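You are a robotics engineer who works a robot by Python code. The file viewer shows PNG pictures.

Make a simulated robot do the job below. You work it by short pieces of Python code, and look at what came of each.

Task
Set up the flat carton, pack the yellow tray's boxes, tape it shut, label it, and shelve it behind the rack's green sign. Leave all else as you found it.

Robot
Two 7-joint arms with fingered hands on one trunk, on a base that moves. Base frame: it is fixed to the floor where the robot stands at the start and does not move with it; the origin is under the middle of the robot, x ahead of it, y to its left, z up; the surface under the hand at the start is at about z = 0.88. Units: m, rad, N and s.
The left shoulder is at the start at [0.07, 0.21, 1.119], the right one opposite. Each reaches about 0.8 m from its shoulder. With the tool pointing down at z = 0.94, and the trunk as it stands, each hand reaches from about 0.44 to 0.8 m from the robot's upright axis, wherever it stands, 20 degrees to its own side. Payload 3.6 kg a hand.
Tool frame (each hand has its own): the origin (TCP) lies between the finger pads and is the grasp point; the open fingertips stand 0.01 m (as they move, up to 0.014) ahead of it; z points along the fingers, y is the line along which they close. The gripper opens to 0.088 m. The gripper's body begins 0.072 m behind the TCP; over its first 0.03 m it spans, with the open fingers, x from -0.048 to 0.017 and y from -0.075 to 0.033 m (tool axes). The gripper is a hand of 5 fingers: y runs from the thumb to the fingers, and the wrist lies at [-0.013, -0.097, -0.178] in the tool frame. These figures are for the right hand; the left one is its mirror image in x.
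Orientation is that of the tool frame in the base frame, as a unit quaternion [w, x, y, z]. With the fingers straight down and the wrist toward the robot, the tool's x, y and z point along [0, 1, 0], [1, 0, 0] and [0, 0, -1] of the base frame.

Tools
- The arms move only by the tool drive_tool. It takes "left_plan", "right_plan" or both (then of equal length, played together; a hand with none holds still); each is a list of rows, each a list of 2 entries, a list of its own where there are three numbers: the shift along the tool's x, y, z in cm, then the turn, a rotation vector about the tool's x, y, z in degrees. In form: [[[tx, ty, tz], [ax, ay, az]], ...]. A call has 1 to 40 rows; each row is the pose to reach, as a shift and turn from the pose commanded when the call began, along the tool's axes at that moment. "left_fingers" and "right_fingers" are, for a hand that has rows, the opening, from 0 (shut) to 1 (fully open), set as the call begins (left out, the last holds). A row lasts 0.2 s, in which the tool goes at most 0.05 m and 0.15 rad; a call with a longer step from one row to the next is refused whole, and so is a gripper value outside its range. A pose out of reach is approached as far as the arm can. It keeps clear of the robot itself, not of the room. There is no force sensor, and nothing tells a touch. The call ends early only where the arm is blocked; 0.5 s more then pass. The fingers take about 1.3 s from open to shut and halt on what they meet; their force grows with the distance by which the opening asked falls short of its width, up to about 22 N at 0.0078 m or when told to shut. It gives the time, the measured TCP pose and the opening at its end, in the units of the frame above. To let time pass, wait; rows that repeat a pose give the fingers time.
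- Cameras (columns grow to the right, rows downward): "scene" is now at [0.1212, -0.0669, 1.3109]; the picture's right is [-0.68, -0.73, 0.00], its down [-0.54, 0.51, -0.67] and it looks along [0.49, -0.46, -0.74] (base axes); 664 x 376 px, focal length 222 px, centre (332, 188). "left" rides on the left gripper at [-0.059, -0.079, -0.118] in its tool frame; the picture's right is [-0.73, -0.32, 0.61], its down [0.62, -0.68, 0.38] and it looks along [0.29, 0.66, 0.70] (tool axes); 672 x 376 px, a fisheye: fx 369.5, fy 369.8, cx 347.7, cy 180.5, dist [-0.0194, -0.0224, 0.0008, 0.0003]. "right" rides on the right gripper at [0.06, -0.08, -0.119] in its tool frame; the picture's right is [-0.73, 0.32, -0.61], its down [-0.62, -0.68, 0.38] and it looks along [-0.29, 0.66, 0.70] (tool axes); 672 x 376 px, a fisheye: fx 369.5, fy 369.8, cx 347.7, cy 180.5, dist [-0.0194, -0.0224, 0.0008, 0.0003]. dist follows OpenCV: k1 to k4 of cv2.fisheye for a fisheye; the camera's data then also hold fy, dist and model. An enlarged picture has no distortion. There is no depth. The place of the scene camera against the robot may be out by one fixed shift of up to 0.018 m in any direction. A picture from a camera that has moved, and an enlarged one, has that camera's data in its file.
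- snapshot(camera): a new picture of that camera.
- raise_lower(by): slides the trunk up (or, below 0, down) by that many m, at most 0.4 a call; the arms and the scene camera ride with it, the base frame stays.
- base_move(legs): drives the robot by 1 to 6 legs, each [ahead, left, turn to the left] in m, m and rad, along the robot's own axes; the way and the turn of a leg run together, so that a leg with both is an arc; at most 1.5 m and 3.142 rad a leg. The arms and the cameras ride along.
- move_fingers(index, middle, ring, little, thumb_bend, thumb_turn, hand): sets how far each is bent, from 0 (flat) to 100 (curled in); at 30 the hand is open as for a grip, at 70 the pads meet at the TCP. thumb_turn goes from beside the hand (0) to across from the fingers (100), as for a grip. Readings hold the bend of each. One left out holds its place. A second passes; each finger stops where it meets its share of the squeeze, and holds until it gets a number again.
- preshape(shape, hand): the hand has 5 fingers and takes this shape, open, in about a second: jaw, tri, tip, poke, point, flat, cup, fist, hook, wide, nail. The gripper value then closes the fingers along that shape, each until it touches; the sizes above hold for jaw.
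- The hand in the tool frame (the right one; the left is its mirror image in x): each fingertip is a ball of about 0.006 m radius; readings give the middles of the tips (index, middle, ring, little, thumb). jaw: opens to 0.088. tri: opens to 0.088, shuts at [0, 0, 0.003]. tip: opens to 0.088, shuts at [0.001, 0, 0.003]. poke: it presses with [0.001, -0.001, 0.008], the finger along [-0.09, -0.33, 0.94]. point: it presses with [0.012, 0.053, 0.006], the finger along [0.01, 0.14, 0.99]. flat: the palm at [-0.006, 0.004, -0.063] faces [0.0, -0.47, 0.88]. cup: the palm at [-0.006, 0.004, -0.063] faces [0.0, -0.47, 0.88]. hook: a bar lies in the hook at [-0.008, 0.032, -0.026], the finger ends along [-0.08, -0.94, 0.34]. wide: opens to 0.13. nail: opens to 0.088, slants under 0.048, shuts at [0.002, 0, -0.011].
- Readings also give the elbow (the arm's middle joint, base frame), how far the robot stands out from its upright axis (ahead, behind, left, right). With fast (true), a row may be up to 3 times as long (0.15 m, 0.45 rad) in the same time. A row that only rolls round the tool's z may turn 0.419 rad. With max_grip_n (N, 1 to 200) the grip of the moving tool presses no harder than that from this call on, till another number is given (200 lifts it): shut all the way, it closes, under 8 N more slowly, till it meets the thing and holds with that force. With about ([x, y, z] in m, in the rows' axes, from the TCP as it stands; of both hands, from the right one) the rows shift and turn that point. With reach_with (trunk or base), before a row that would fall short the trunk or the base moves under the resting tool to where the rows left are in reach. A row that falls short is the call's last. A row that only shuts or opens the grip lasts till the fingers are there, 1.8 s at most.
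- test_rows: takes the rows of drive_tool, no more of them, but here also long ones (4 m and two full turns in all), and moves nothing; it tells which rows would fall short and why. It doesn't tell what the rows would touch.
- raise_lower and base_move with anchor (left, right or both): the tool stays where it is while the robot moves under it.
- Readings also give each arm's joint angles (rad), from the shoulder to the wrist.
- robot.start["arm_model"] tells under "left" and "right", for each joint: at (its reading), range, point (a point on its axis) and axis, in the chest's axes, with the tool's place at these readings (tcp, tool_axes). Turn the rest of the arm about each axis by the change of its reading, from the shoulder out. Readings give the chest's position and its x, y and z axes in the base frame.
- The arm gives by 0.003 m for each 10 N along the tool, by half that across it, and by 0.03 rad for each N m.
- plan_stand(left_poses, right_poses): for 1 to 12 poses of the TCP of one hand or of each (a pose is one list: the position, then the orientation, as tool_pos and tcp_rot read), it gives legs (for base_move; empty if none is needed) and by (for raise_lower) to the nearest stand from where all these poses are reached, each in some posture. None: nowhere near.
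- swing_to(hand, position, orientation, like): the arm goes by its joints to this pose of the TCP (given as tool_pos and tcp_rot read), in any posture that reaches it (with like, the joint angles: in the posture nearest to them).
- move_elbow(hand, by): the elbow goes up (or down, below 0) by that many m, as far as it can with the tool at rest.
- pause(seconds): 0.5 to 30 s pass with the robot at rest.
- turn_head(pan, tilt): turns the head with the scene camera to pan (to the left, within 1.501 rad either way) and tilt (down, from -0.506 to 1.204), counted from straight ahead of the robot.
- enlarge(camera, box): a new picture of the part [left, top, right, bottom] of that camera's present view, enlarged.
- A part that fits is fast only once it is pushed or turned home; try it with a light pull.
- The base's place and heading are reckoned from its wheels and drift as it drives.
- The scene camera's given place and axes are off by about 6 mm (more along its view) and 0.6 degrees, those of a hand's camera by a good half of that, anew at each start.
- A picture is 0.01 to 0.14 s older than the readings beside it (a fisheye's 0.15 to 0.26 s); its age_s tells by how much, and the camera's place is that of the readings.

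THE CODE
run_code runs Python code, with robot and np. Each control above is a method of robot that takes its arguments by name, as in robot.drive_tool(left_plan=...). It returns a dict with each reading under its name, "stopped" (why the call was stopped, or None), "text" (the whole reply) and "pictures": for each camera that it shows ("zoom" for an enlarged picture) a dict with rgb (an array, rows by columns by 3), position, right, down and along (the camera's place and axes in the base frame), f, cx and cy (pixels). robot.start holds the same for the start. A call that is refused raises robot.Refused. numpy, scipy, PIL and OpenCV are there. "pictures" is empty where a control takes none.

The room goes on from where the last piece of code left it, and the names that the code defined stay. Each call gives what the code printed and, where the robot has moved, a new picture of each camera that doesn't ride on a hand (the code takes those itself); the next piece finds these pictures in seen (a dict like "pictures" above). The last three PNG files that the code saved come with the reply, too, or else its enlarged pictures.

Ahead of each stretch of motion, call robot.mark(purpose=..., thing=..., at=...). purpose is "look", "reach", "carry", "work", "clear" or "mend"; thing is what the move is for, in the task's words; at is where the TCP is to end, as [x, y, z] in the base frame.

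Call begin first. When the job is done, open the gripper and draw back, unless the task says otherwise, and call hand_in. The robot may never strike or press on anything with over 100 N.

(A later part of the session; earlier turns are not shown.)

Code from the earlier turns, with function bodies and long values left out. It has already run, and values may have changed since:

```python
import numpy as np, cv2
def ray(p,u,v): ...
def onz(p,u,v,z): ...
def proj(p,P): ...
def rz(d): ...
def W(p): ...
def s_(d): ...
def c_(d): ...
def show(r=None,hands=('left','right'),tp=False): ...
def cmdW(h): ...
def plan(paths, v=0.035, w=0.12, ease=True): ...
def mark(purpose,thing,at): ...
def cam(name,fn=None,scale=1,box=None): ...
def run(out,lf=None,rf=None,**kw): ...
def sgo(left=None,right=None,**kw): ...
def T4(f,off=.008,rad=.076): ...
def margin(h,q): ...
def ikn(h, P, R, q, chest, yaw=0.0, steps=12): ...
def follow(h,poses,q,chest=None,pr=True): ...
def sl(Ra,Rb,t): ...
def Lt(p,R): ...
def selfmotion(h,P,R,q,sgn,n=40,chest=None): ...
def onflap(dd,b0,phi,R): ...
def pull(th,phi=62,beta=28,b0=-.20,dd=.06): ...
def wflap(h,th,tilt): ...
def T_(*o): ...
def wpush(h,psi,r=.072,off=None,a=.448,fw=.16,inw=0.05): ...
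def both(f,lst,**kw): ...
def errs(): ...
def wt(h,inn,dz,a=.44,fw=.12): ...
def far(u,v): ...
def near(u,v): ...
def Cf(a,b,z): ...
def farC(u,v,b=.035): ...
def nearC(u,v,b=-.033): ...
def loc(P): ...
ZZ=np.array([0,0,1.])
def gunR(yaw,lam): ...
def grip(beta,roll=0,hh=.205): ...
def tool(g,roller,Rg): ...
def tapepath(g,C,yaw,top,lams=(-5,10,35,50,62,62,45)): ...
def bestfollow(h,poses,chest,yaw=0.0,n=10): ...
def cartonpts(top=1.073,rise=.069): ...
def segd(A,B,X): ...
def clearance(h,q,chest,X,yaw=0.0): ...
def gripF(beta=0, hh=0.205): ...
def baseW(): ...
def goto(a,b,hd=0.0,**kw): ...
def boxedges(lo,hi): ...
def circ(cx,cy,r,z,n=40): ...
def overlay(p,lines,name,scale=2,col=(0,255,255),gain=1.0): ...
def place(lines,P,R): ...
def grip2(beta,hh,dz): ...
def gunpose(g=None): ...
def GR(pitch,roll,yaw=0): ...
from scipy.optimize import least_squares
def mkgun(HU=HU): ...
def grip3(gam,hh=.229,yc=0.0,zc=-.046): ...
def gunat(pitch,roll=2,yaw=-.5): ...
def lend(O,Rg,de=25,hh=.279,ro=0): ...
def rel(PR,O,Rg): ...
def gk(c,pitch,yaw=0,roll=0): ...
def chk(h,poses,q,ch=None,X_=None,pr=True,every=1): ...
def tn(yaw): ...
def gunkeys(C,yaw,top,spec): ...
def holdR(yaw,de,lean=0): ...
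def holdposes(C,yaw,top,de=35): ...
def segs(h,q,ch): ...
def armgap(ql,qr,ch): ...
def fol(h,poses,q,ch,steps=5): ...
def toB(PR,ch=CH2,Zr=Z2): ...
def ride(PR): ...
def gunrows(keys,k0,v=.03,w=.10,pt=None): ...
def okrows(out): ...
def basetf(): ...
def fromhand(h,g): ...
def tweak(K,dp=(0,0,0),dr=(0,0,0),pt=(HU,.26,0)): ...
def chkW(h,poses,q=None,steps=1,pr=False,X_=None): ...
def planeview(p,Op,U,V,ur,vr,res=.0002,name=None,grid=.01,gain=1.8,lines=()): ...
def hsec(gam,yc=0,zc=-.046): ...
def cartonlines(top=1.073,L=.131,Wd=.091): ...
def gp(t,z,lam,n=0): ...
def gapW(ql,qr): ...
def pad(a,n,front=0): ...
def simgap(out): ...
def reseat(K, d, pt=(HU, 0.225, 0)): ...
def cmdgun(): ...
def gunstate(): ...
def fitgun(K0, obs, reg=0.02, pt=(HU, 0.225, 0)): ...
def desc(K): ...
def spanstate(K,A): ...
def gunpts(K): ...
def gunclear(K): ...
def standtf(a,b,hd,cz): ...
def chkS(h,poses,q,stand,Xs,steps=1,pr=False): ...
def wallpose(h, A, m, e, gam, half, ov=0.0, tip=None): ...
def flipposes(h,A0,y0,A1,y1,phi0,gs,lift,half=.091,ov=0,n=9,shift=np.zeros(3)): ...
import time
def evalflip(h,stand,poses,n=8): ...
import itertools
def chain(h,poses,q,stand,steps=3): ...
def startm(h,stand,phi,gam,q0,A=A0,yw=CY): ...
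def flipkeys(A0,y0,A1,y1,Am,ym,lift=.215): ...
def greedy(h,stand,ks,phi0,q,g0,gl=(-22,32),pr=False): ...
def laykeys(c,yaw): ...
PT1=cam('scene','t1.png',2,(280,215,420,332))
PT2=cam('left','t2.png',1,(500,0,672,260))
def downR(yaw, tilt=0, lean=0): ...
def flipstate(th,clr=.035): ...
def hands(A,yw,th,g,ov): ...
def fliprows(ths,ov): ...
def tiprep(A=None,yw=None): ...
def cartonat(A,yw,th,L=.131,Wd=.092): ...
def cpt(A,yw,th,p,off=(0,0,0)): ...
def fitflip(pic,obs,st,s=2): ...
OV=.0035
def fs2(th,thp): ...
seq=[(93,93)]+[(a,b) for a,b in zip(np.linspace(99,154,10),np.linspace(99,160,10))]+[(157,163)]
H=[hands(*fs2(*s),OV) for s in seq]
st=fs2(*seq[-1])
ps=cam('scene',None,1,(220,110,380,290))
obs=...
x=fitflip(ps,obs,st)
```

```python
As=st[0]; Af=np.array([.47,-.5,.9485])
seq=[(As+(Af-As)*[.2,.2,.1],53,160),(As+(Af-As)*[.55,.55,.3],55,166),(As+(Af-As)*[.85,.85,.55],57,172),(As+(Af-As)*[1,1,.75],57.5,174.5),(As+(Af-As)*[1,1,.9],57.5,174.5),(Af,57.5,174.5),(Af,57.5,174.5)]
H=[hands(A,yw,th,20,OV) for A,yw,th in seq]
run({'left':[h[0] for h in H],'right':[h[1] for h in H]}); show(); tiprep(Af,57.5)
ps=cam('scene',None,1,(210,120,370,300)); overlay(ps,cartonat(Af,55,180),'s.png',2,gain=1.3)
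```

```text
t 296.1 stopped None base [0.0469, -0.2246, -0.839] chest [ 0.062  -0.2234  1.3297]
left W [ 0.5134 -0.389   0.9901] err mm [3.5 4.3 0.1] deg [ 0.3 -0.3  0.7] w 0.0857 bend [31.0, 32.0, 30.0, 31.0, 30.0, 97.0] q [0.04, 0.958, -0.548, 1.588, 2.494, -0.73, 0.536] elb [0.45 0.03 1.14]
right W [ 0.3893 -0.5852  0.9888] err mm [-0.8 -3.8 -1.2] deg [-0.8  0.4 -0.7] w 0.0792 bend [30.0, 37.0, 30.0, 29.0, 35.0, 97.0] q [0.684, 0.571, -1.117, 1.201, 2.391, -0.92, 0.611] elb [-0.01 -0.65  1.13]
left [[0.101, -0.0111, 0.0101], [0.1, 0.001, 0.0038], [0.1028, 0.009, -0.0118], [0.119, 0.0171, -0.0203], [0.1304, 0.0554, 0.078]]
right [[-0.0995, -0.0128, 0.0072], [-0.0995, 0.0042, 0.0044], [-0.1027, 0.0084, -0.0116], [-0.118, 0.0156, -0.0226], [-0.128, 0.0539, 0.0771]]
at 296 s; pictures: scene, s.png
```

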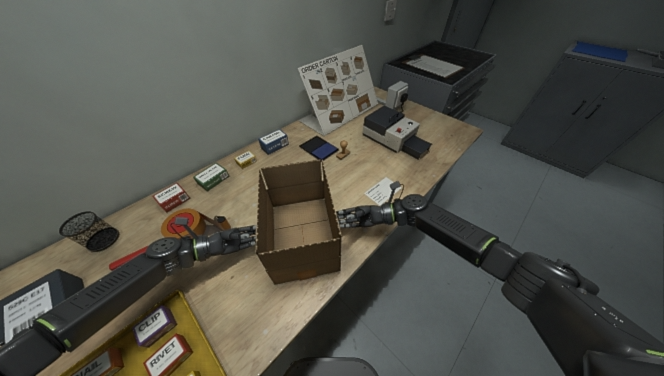

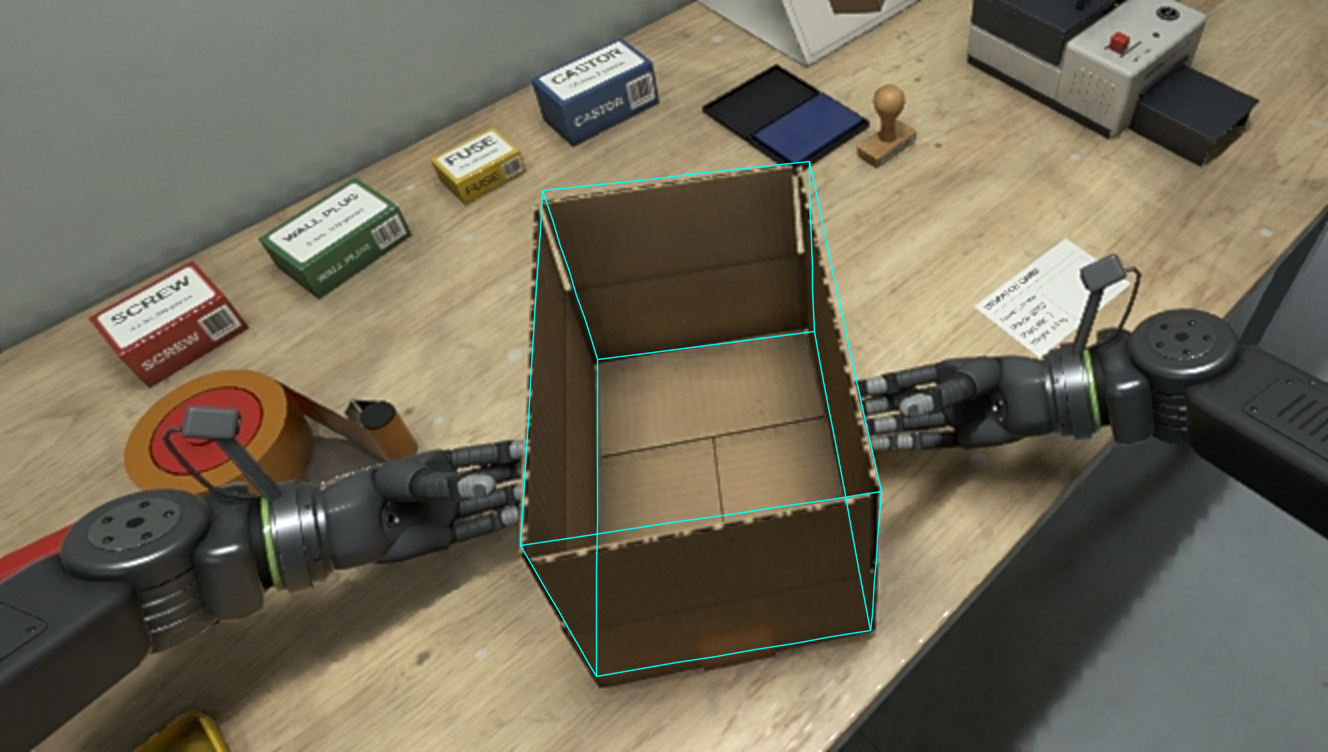

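```python
def bpt(x,c):  # x: a,b,yaw,L,W,H ; c: (far +1/near -1, left +1/right -1, top 1/bottom 0)
    return np.array([x[0],x[1],ZT])+rz(x[2])@np.array([c[0]*x[4]/2,c[1]*x[3]/2,c[2]*x[5]])
ZT=.8825
S6=[(1,1,1),(1,-1,1),(-1,-1,1),(-1,1,1),(-1,1,0),(-1,-1,0)]; L6=[(-1,1,1),(1,1,1),(1,-1,1),(-1,-1,1),(-1,1,0),(1,1,0)]
D={'NAIL':([(357,111),(526,97),(534,182),(361,199),(364,228),(534,212)],[(409,462),(370,555),(236,516),(259,444),(473,475),(434,567)]),
'CLIP':([(623,71),(755,56),(779,146),(637,165),(639,198),(772,181)],[(196,436),(174,506),(117,492),(135,432),(244,446),(222,516)]),
'BRACKET':([(358,272),(553,242),(575,365),(369,398),(375,429),(571,396)],[(477,250),(432,378),(269,387),(298,291),(561,267),(513,395)]),
'RIVET':([(648,244),(800,214),(836,318),(677,353),(675,382),(829,346)],[(242,306),(214,382),(150,392),(168,327)]),
'HOOK':([(377,485),(576,448),(602,582),(391,625),(397,645),(598,604)],[(554,46),(509,176),(329,232),(355,142),(635,65),(594,187)]),
'WASHER':([(706,439),(851,425),(879,540),(725,558),(720,577),(866,560)],[(286,183),(260,256),(195,271),(216,209),(327,192),(302,264)])}
def raydist(p,uv,s,Xw):
    o,d=ray(p,uv[0]/s,uv[1]/s); e=Xw-o; return (e-d*(e@d))*1000
BX={}
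for k,(a,b) in D.items():
    c0=onz(PT1,*(np.mean(a[:4],0)/2),.92)
    def g(x): return np.concatenate([raydist(PT1,uv,2,bpt(x,c)) for uv,c in zip(a,S6)]+[raydist(PT2,uv,1,bpt(x,c)+[x[6],x[7],x[8]]) for uv,c in zip(b,L6)]+[x[6:]*300])
    r=least_squares(g,[c0[0],c0[1],0,.07,.045,.04,0,0,0]); BX[k]=r.x[:6]; print(k,r.x.round(4),np.abs(r.fun).max().round(1))
print([onz(PT1,u/2,v/2,.893).round(3) for u,v in[(297,92),(806,30),(990,612),(320,722)]])
```

```text
NAIL [ 0.5195  0.0238 -1.4578  0.0797  0.0443  0.0306  0.002  -0.0004  0.0017] 0.9
CLIP [ 0.5211 -0.0966  0.5534  0.0654  0.049   0.0339  0.0017 -0.0009  0.0015] 1.7
BRACKET [ 0.4355  0.0229  1.4889  0.0847  0.0547  0.0364  0.0016 -0.0011  0.0008] 0.6
RIVET [ 0.4374 -0.098   4.1555  0.0697  0.05    0.0308  0.0012 -0.0025  0.0024] 2.2
HOOK [ 0.3509  0.0224  2.3997  0.0796  0.0495  0.0349  0.0021 -0.001   0.0005] 1.7
WASHER [ 0.3523 -0.0986 -2.2049  0.0599  0.0443  0.0277  0.0011 -0.0014  0.0014] 0.7
[array([0.57 , 0.093, 0.893]), array([ 0.571, -0.164,  0.893]), array([ 0.302, -0.167,  0.893]), array([0.301, 0.091, 0.893])]
at 296 s; pictures: none, as the robot has not moved
```

```python
AXH=np.array([0,.602,.799]); WRI=np.array([-.013,-.097,-.178])
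def handsph(w,h='right'):
    # spheres (centre, radius) in the tool frame for an opening w
    S=[]; yt=w/2+.006
    for x,dz in((.005,0),(-.009,0),(-.023,-.002),(-.036,-.014)):
        S+=[((x,yt,.004+dz),.0065),((x,yt+.007,-.005+dz),.0075),((x,.039+(yt-.031)*.45,-.026+dz/2),.0085),((x,.02,-.054),.012)]
    S+=[((0,-yt,.002),.007),((0,-yt-.008,-.018),.009),((0,-.046-(yt-.031)*.3,-.05),.012),((0,-.042,-.085),.016)]
    for x in(-.033,-.015,.002): S+=[((x,.003,-.072),.016),((x,-.022,-.09),.017)]
    S+=[(WRI+AXH*.085,.031),(WRI+AXH*.06,.036),(WRI+AXH*.035,.042),(WRI,.048),((.064,-.088,-.127),.02),((.035,-.075,-.125),.008)]
    C=np.array([s[0] for s in S],float); 
    if h=='left': C[:,0]*=-1
    return C,np.array([s[1] for s in S])
def wallclear(Cw,rad,C,yw,hw=.087,hl=.126,top=1.075):
    # distance of spheres to the four thin walls
    q=(Cw-C)@rz(yw); dz=np.maximum(Cw[:,2]-top,0); out=[]
    for ax,hh,ho in((0,hw,hl),(1,hl,hw)):
        for sg in(1,-1):
            d=np.sqrt(np.maximum(np.abs(q[:,ax]-sg*(hh+.0025))-.0025,0)**2+np.maximum(np.abs(q[:,1-ax])-ho,0)**2+dz**2)-rad; out.append(d.min())
    return np.array(out)   # left,right,near,far
def armsph(pts): return np.vstack([np.linspace(pts[5],pts[3],9)[1:],np.linspace(pts[3],pts[1],5)[1:]]),np.r_[[.042]*6,.05,.06,[.06]*4]
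ZF=.8885
#        name: (x left, y far, level z, tilt, lean, tcp offset to the left of the box's middle)
PK={'NAIL':(.036,.070,0,0,14,-.004),'CLIP':(-.045,.068,0,0,-5,.010),'BRACKET':(.038,-.008,0,12,15,-.005),'RIVET':(-.046,-.008,0,12,-6,.011),'HOOK':(.032,-.006,.038,8,10,-.002),'WASHER':(-.044,-.006,.032,8,-4,.009)}
def boxgrip(k,pos,yaw):
    x,y,lv,tilt,lean,off=PK[k]; H=BX[k][5]; R=downR(yaw,tilt,lean)
    return np.array(pos)+rz(yaw)@np.array([0,off,max(H-.012,.019)]),R
def placepose(k,C,yw):
    x,y,lv=PK[k][:3]; t,nn=tn(yw); return boxgrip(k,C+x*nn-y*t+[0,0,ZF+lv],yw-90)
def pickpose(k): b=BX[k]; return boxgrip(k,[b[0],b[1],ZT],b[2])
C1=np.array([.467,-.498,0]); Y1=55
for k in PK:
    P,R=placepose(k,C1,Y1); Cs,rad=handsph(BX[k][4]+.01); print(k,wallclear(P+Cs@R.T,rad,C1,Y1).round(3),np.min([wallclear(P+[0,0,dz]+Cs@R.T,rad,C1,Y1) for dz in np.arange(0,.2,.01)],0).round(3))
```

```text
NAIL [0.004 0.015 0.051 0.008] [0.004 0.015 0.051 0.008]
CLIP [0.027 0.008 0.05  0.008] [0.027 0.008 0.05  0.008]
BRACKET [0.009 0.013 0.016 0.077] [0.009 0.013 0.016 0.077]
RIVET [0.023 0.009 0.018 0.078] [0.023 0.009 0.018 0.078]
HOOK [0.008 0.04  0.028 0.078] [0.008 0.04  0.028 0.078]
WASHER [0.029 0.008 0.025 0.079] [0.029 0.008 0.025 0.079]
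at 296 s; pictures: none, as the robot has not moved
```

```python
PK['NAIL']=(.035,.068,0,0,16,-.005)
def packeval(stand,pr=False):
    f_,fx_,ch_=standtf(*stand); Zr=rz(stand[2]); c=np.array([stand[0],stand[1],0])+Zr@[.005,0,0]; w=9;cl=9
    for k in ['NAIL','CLIP','BRACKET','RIVET','HOOK','WASHER']:
        q=np.array([1.,.6,-1.3,1.6,.35,-.8,1.15]); a=pickpose(k); b=placepose(k,C1,Y1); ms=[]
        for i,(P,R) in enumerate([(a[0]+[0,0,.06],a[1]),a,((a[0]+b[0])*[.5,.5,0]+[0,0,1.11],sl(a[1],b[1],.5)),(b[0]*[1,1,0]+[0,0,1.115],b[1]),b]):
            q,e,pts=ikn('right',*f_((P,R)),q,ch_,0,steps=5); m=margin('right',q).min() if e<1.5e-3 else -10*e; ms.append((round(float(m),2),int(margin('right',q).argmin()+1))); w=min(w,m)
        A_,r_=armsph(pts@Zr.T+c); cc=wallclear(A_,r_,C1,Y1).min(); cl=min(cl,cc)
        if pr: print(k,ms,round(cc,3),q.round(2))
        elif w<-.1: break
    return round(float(w),2),round(float(cl),3)
res=[];t0=time.time()
for stand in itertools.product([-.06,0,.05],[-.12,-.04,.04],[-12,0,12],[1.30,1.38]):
    res.append((packeval(stand),stand))
res.sort(reverse=True)
for x in res[:10]: print(x)
print(time.time()-t0); packeval(res[0][1],True)
```

```text
((0.25, -0.004), (-0.06, -0.04, -12, 1.3))
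((0.18, 0.009), (0, 0.04, -12, 1.38))
((0.18, -0.001), (-0.06, -0.12, 0, 1.38))
((0.17, 0.006), (-0.06, -0.04, 0, 1.38))
((0.17, 0.003), (0, 0.04, -12, 1.3))
((0.17, -0.006), (0, -0.04, -12, 1.3))
((0.15, 0.003), (0, -0.04, -12, 1.38))
((0.13, -0.003), (-0.06, -0.04, 0, 1.3))
((0.11, 0.009), (-0.06, 0.04, 12, 1.3))
((0.11, 0.002), (-0.06, 0.04, 0, 1.3))
43.74384617805481
NAIL [(0.34, 2), (0.29, 2), (0.47, 6), (0.57, 6), (0.84, 4)] -0.004 [ 1.13  0.69 -1.55  0.87  1.14 -0.51  0.94]
CLIP [(0.32, 6), (0.41, 2), (0.35, 6), (0.39, 6), (0.66, 6)] 0.006 [ 1.2   0.71 -1.64  0.92  0.89 -0.75  0.99]
BRACKET [(0.41, 6), (0.41, 2), (0.51, 6), (0.44, 6), (0.72, 6)] 0.009 [ 1.19  0.84 -1.62  1.21  1.22 -0.69  1.  ]
RIVET [(0.3, 6), (0.38, 6), (0.32, 6), (0.25, 6), (0.51, 6)] 0.015 [ 1.33  0.83 -1.85  1.22  1.07 -0.91  1.07]
HOOK [(0.29, 6), (0.33, 6), (0.41, 6), (0.43, 6), (0.62, 6)] 0.035 [ 1.31  0.88 -1.71  1.35  1.06 -0.79  1.18]
WASHER [(0.31, 6), (0.25, 6), (0.26, 6), (0.28, 6), (0.49, 6)] 0.032 [ 1.36  0.91 -1.82  1.36  0.99 -0.93  1.14]
at 296 s; pictures: none, as the robot has not moved
```

```python
PK['NAIL']=(.035,.063,0,6,16,-.005); PK['CLIP']=(-.045,.063,0,6,-6,.010); PK['BRACKET']=(.038,-.014,0,14,15,-.005); PK['RIVET']=(-.046,-.014,0,14,-6,.011)
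PK['HOOK']=(.032,-.008,.038,6,10,-.002); PK['WASHER']=(-.044,-.008,.032,6,-4,.009)
for k in PK:
    P,R=placepose(k,C1,Y1); Cs,rad=handsph(BX[k][4]+.01); print(k,np.min([wallclear(P+[0,0,dz]+Cs@R.T,rad,C1,Y1) for dz in np.arange(0,.2,.01)],0).round(3))
for Y1 in(55,70):
    for stand in[(0,.04,-12,1.38),(0,0,-8,1.38),(-.03,0,-6,1.36),(.03,.06,-15,1.42),(0,-.02,-3,1.42)]: print(Y1,stand,packeval(stand))
```

```text
NAIL [0.013 0.006 0.063 0.011]
CLIP [0.024 0.01  0.065 0.01 ]
BRACKET [0.01  0.014 0.017 0.082]
RIVET [0.023 0.009 0.019 0.083]
HOOK [0.006 0.039 0.021 0.081]
WASHER [0.029 0.008 0.018 0.082]
55 (0, 0.04, -12, 1.38) (-0.08, 0.012)
55 (0, 0, -8, 1.38) (0.11, 0.01)
55 (-0.03, 0, -6, 1.36) (0.14, 0.01)
55 (0.03, 0.06, -15, 1.42) (-0.45, 0.007)
55 (0, -0.02, -3, 1.42) (0.08, 0.013)
70 (0, 0.04, -12, 1.38) (-0.22, 0.015)
70 (0, 0, -8, 1.38) (0.11, 0.013)
70 (-0.03, 0, -6, 1.36) (0.14, 0.011)
70 (0.03, 0.06, -15, 1.42) (-0.46, 0.012)
70 (0, -0.02, -3, 1.42) (0.08, 0.017)
at 296 s; pictures: none, as the robot has not moved
```

```python
Y1=55; PS=(-.04,-.02,-8,1.33); print(packeval(PS,True))
b0,h0=baseW(); Zr=rz(np.degrees(h0)); B0=b0*[1,1,0]
X=np.array([C1+rz(Y1)@np.array([a,b,z]) for a in np.linspace(-.092,.092,6) for b in np.linspace(-.132,.132,8) for z in(.95,1.02,1.075)])
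tL,nL=tn(57.5); PLc,RLc=cmdW('left'); PRc,RRc=cmdW('right')
parkL=(B0+Zr@np.array([.44,.30,1.13]),Zr@downR(-55,-15)); parkR=(B0+Zr@np.array([.50,-.13,1.16]),Zr@downR(8,0,10))
pl_=[(PLc+nL*.012,RLc),(PLc+nL*.04+[0,0,.025],RLc),(PLc+nL*.09+tL*.03+[0,0,.09],sl(RLc,parkL[1],.45)),parkL]
pr_=[(PRc-nL*.012,RRc),(PRc-nL*.04+[0,0,.025],RRc),(PRc-nL*.075+[0,0,.12],sl(RRc,parkR[1],.45)),parkR]
out=plan({'left':pl_,'right':pr_},[.008,.025,.04,.04],.13); print(len(out['left']),okrows(out))
for h in out:
    print(chkW(h,out[h],steps=2)); Cs,rad=handsph(.088,h); print([round(wallclear(P+Cs@R.T,rad,C1,Y1).min(),3) for P,R in out[h]])
```

```text
NAIL [(0.5, 2), (0.44, 2), (0.52, 6), (0.59, 6), (0.79, 4)] 0.006 [ 1.04  0.79 -1.47  0.83  1.39 -0.52  0.65]
CLIP [(0.29, 6), (0.4, 6), (0.33, 6), (0.37, 6), (0.69, 6)] 0.018 [ 1.15  0.81 -1.66  0.88  1.05 -0.73  0.87]
BRACKET [(0.41, 6), (0.52, 6), (0.47, 6), (0.44, 6), (0.79, 6)] 0.013 [ 1.08  0.98 -1.6   1.25  1.27 -0.62  0.94]
RIVET [(0.28, 6), (0.36, 6), (0.29, 6), (0.24, 6), (0.55, 6)] 0.018 [ 1.21  0.98 -1.78  1.26  1.05 -0.86  1.05]
HOOK [(0.21, 6), (0.29, 6), (0.32, 4), (0.44, 6), (0.69, 6)] 0.032 [ 1.16  1.05 -1.63  1.44  0.92 -0.72  1.26]
WASHER [(0.23, 6), (0.19, 6), (0.22, 6), (0.3, 6), (0.58, 6)] 0.03 [ 1.25  1.08 -1.79  1.44  0.86 -0.84  1.22]
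(0.19, 0.006)
23 True
(0.42, 0.045, array([-0.226 ,  1.5075,  0.0934,  2.0144,  2.0758, -0.7427, -0.8229]))
[np.float64(-0.003), np.float64(0.006), np.float64(0.025), np.float64(0.038), np.float64(0.046), np.float64(0.054), np.float64(0.06), np.float64(0.066), np.float64(0.07), np.float64(0.073), np.float64(0.074), np.float64(0.073), np.float64(0.072), np.float64(0.073), np.float64(0.074), np.float64(0.076), np.float64(0.079), np.float64(0.082), np.float64(0.085), np.float64(0.088), np.float64(0.09), np.float64(0.092), np.float64(0.092)]
(0.36, 0.047, array([ 1.9169,  0.9217, -1.9701,  2.1352,  1.1111, -0.9423,  1.3235]))
[np.float64(-0.003), np.float64(0.006), np.float64(0.025), np.float64(0.038), np.float64(0.046), np.float64(0.053), np.float64(0.059), np.float64(0.064), np.float64(0.069), np.float64(0.073), np.float64(0.077), np.float64(0.082), np.float64(0.088), np.float64(0.094), np.float64(0.101), np.float64(0.107), np.float64(0.114), np.float64(0.12), np.float64(0.126), np.float64(0.131), np.float64(0.136), np.float64(0.14), np.float64(0.142)]
at 297 s; pictures: scene
```

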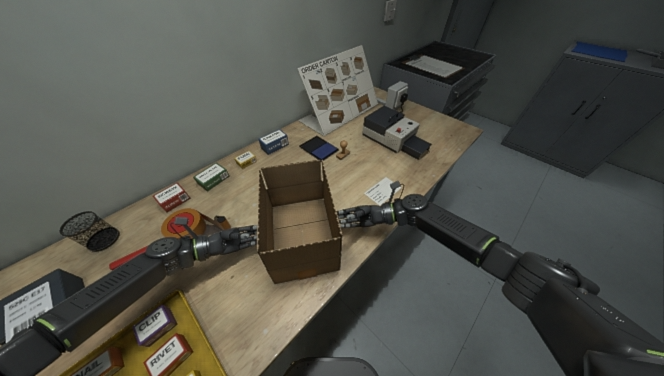

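```python
mark('clear','carton',parkR[0])
run(out,rf=.72); show()
PC0=cam('scene','s.png',2,(225,150,365,295)); overlay(PC0,cartonat(np.array([C1[0],C1[1],.946]),Y1,180),'s2.png',2,gain=1.3)
```

```text
t 303.2 stopped None base [0.0469, -0.2246, -0.839] chest [ 0.0634 -0.2242  1.3306]
left W [ 0.585  -0.3177  1.1294] err mm [ 1.6  0.8 -0.6] deg [-0.3  0.2  0.1] w 0.0817 bend [30.0, 30.0, 30.0, 31.0, 30.0, 97.0] q [-0.213, 1.398, 0.155, 2.019, 1.969, -0.843, -0.763] elb [0.48 0.08 1.28]
right W [ 0.3242 -0.6651  1.1594] err mm [ 1.1  0.8 -0.6] deg [ 0.2 -0.3  0.1] w 0.0626 bend [41.0, 41.0, 41.0, 42.0, 42.0, 99.0] q [1.421, 0.956, -1.388, 2.15, 1.028, -1.213, 1.173] elb [-0.06 -0.73  1.31]
at 303 s; pictures: scene, s.png, s2.png
```

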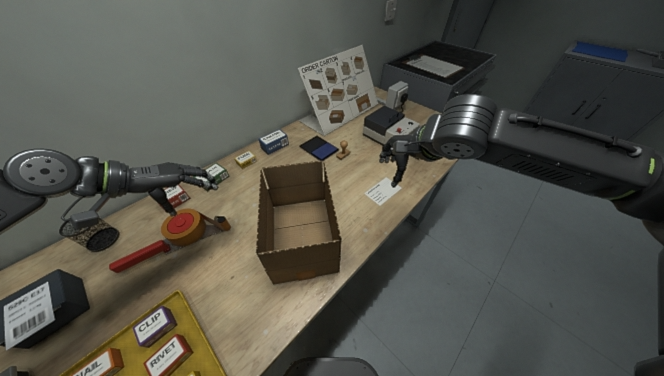

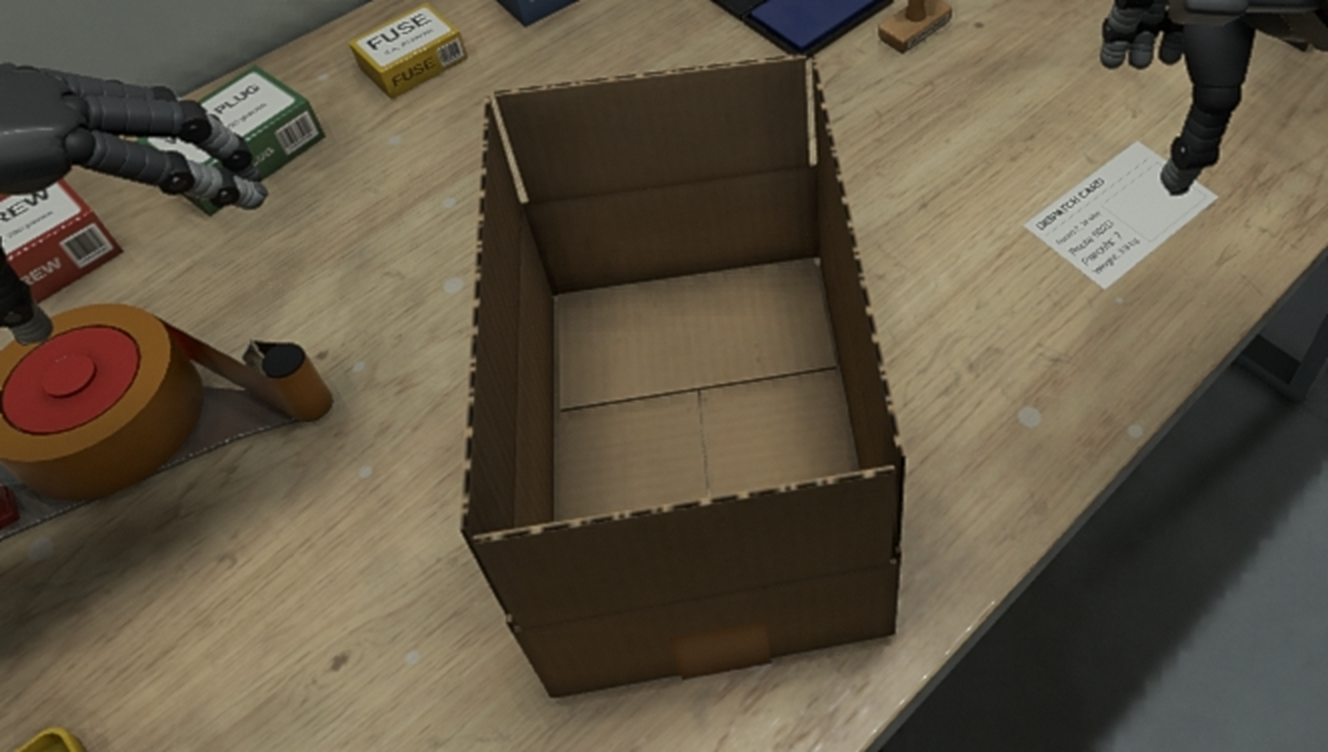

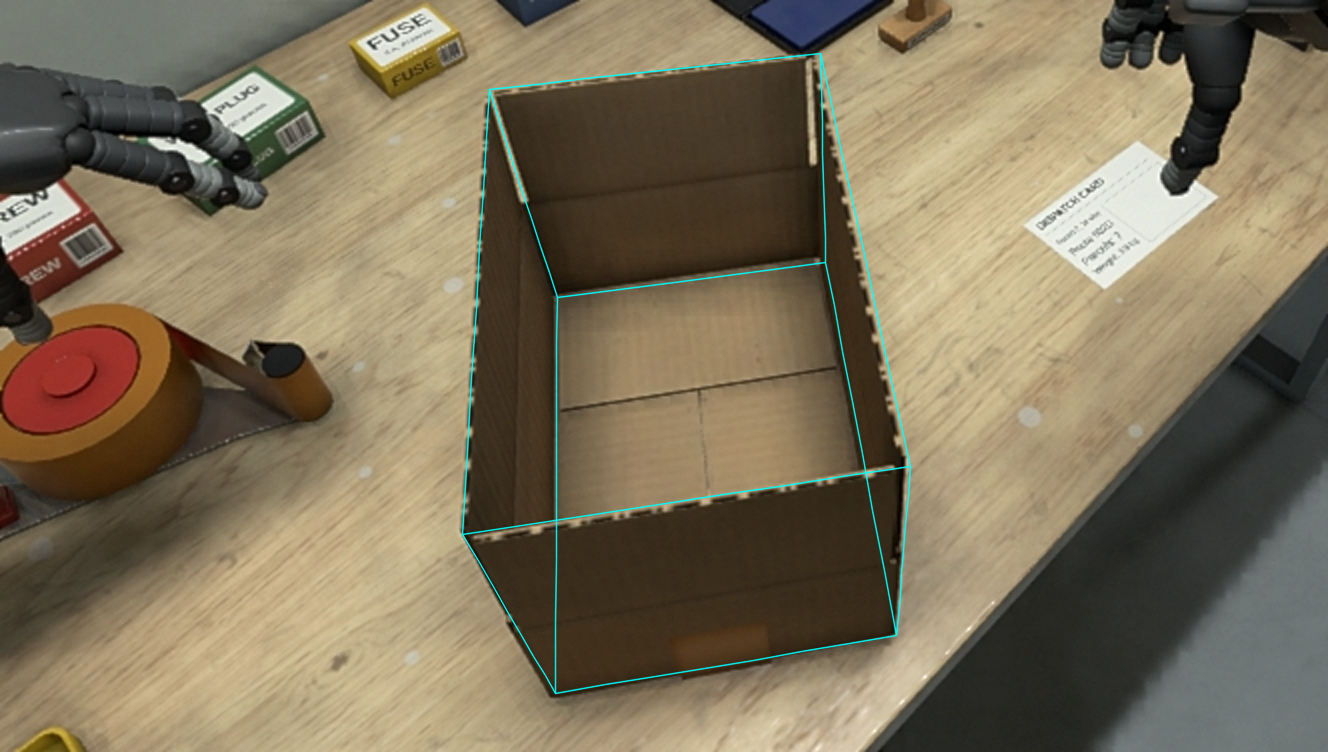

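```python
t1,n1=tn(55)
pz=cam('scene',None,1,(268,245,345,290))
im=planeview(pz,C1+t1*.131+[0,0,.88],-n1,-ZZ,(-.1,.1),(-.12,.01),res=.0002,name='pv.png',grid=.01,gain=3.)
psh=cam('scene','sh.png',2,(295,40,380,135))
```

```text
at 306 s; pictures: pv.png, sh.png
```

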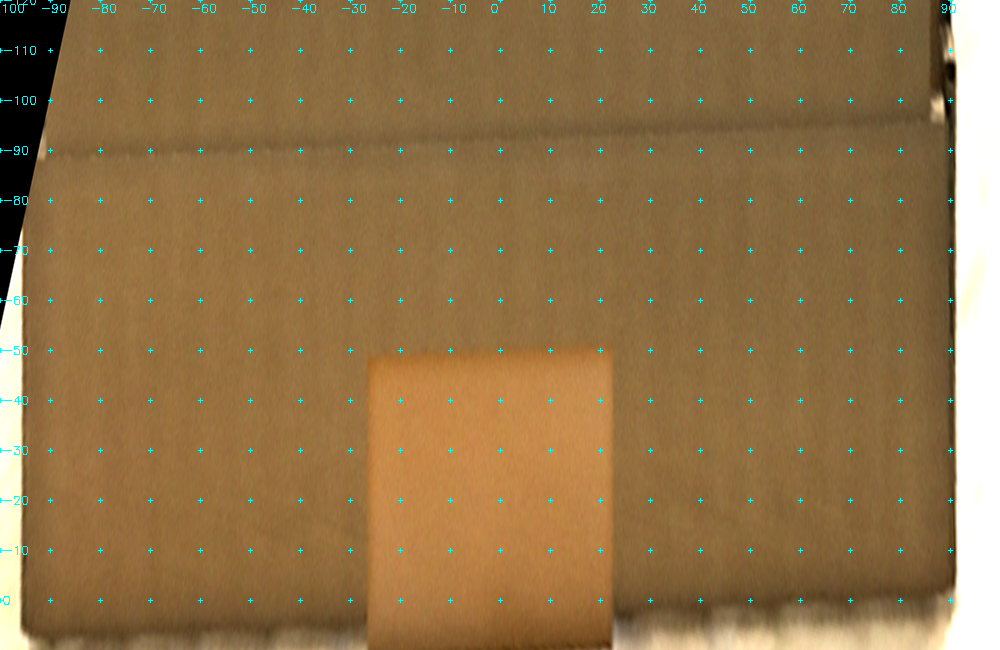

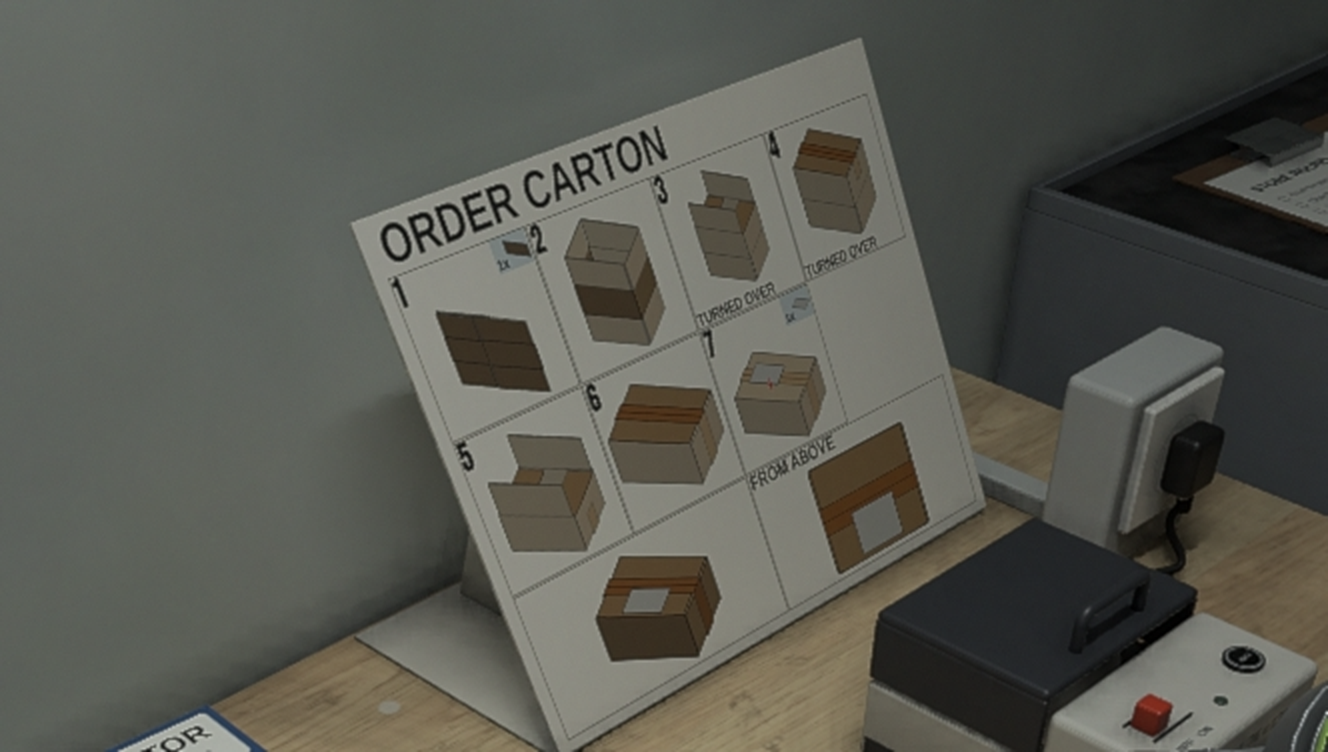

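```python
mark('reach','box NAIL',pickpose('NAIL')[0])
goto(PS[0],PS[1],np.radians(PS[2])); show()
def boxlines(x): return [np.array([bpt(x,(c[0],c[1],c[2])) for c in E]) for E in boxedges((-1,-1,0),(1,1,1))]
p=cam('scene'); overlay(p,sum([boxlines(BX[k]) for k in BX],[])+cartonat(np.array([C1[0],C1[1],.946]),Y1,180),'s.png',2)
pl=cam('left','l.png',1.5); pr=cam('right','r.png',1.5)
```

```text
t 309.4 stopped None base [-0.0405, -0.0187, -0.195] chest [-0.0359 -0.0237  1.3299]
left W [0.4379 0.2175 1.1283] err mm [0. 0. 0.] deg [0. 0. 0.] w 0.0817 bend [30.0, 30.0, 30.0, 31.0, 30.0, 97.0] q [-0.208, 1.401, 0.147, 2.018, 1.97, -0.84, -0.763] elb [0.12 0.47 1.28]
right W [ 0.4384 -0.2174  1.1584] err mm [0. 0. 0.] deg [0. 0. 0.] w 0.0626 bend [41.0, 41.0, 41.0, 42.0, 42.0, 99.0] q [1.422, 0.953, -1.388, 2.147, 1.03, -1.216, 1.169] elb [ 0.17 -0.5   1.3 ]
at 311 s; pictures: scene, s.png, l.png, r.png
```

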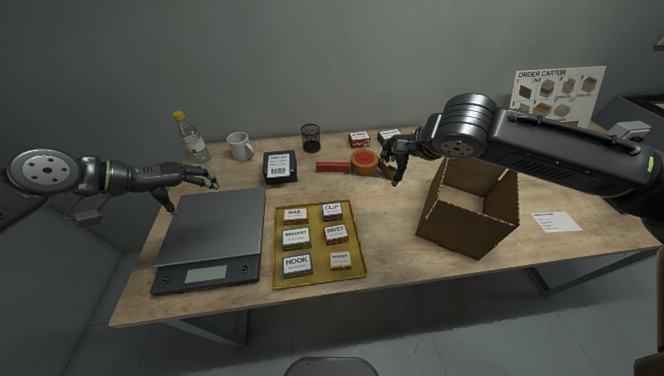

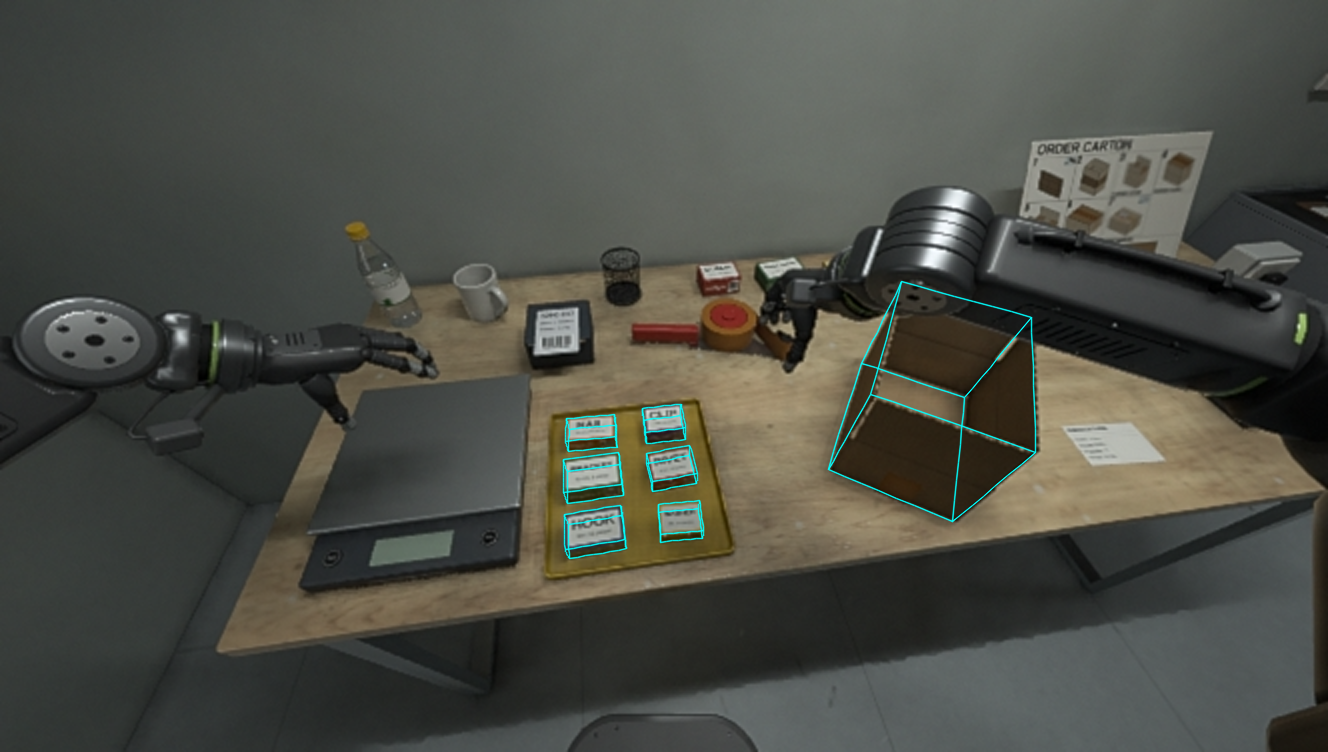

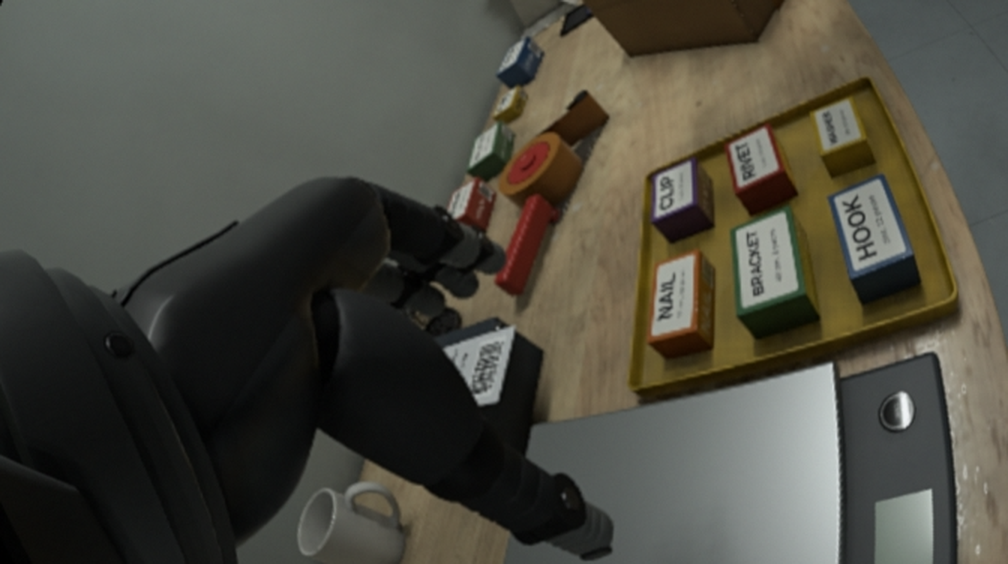

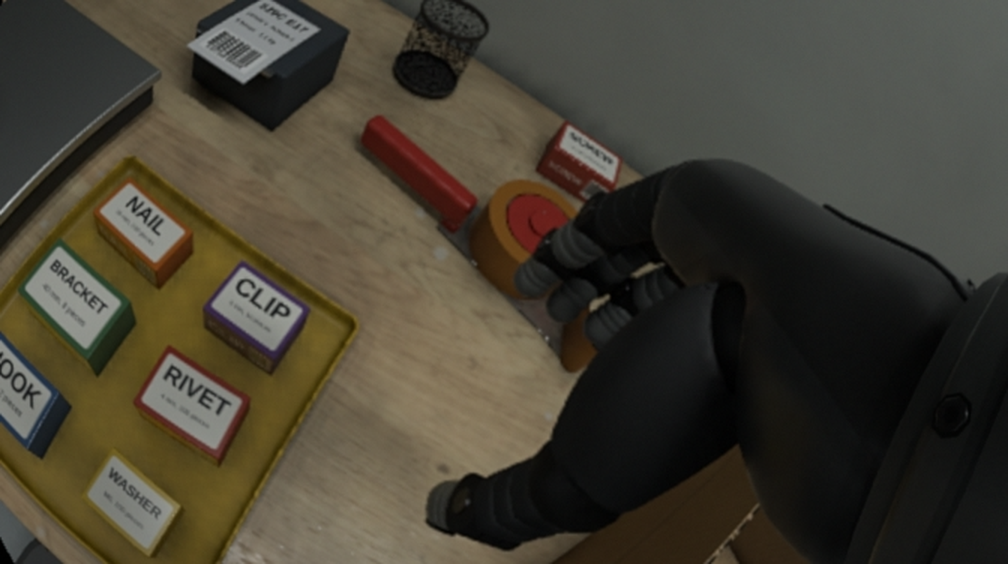

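```python
BL=sum([boxlines(BX[k]) for k in BX],[])
p1=cam('scene',None,1,(265,195,375,292)); overlay(p1,BL,'s.png',2)
p2=cam('right',None,1,(0,100,250,376)); overlay(p2,BL,'r.png',1.5,gain=1.4)
PC1=cam('scene','c.png',2,(400,135,535,268))
```

```text
at 315 s; pictures: s.png, r.png, c.png
```

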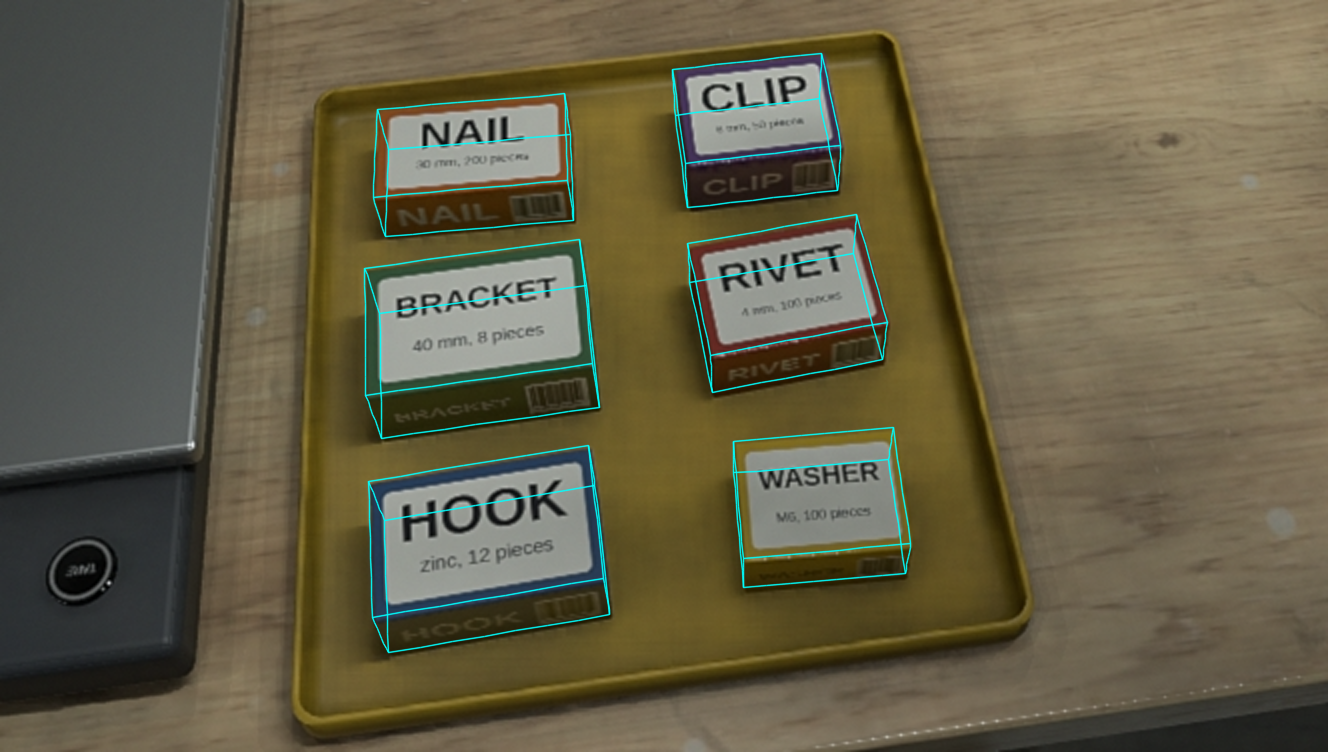

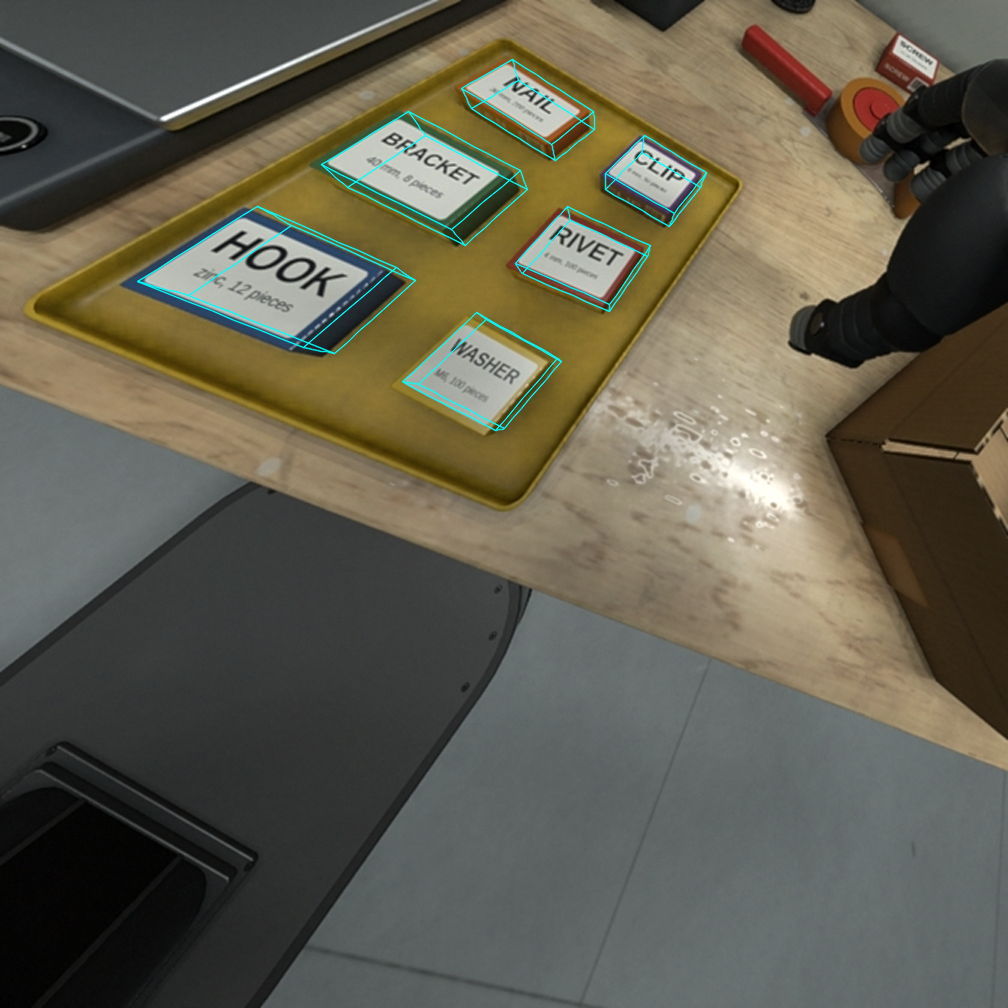

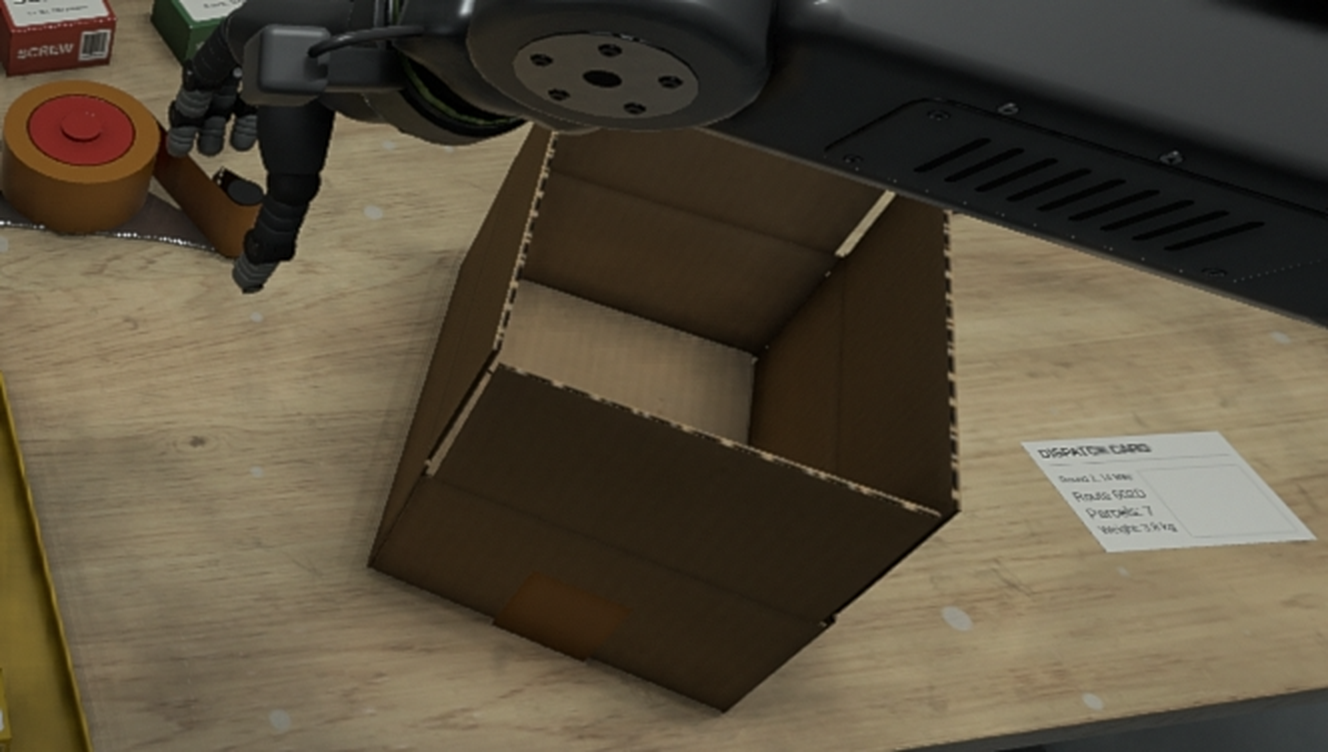

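```python
def L1(P): return (rz(-Y1)@(np.array(P)-C1)).round(4).tolist()
print('PC1')
for uv,z in[((368,567),.882),((724,713),.882),((460,266),.882),((497,349),1.075),((956,508),1.075),((553,135),1.075),((946,215),1.075),((500,367),1.071),((940,514),1.071),((757,358),.888),((521,279),.888)]: print(uv,L1(onz(PC1,uv[0]/2,uv[1]/2,z)))
print('PC0')
for uv,z in[((551,696),.882),((895,634),.882),((464,528),1.075),((902,457),1.075),((489,101),1.075),((815,62),1.075),((474,541),1.071),((893,468),1.071),((497,95),1.071),((806,57),1.071),((556,294),.888),((819,259),.888)]: print(uv,L1(onz(PC0,uv[0]/2,uv[1]/2,z)))
print([T_((PC1,2,a),(p2,1.5,b)) for a,b in[((368,567),(827,438)),((497,349),(1003,440))]][0])
```

```text
PC1
(368, 567) [0.0879, 0.1326, 0.882]
(724, 713) [-0.0967, 0.1315, 0.882]
(460, 266) [0.0883, -0.1269, 0.882]
(497, 349) [0.0861, 0.129, 1.075]
(956, 508) [-0.0942, 0.1277, 1.075]
(553, 135) [0.0866, -0.0328, 1.075]
(946, 215) [-0.0947, -0.0615, 1.075]
(500, 367) [0.0823, 0.135, 1.071]
(940, 514) [-0.0907, 0.1299, 1.071]
(757, 358) [-0.0946, -0.127, 0.888]
(521, 279) [0.0503, -0.1273, 0.888]
PC0
(551, 696) [0.0938, 0.1331, 0.882]
(895, 634) [-0.0912, 0.1308, 0.882]
(464, 528) [0.0909, 0.1294, 1.075]
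(902, 457) [-0.0893, 0.1272, 1.075]
(489, 101) [0.0911, -0.1198, 1.075]
(815, 62) [-0.088, -0.122, 1.075]
(474, 541) [0.0878, 0.1337, 1.071]
(893, 468) [-0.0851, 0.1295, 1.071]
(497, 95) [0.088, -0.1282, 1.071]
(806, 57) [-0.0841, -0.1314, 1.071]
(556, 294) [0.0909, -0.1273, 0.888]
(819, 259) [-0.0872, -0.1279, 0.888]
(array([ 0.4073, -0.3487,  0.8851]), [0.0002, 0.0002])
at 315 s; pictures: none, as the robot has not moved
```

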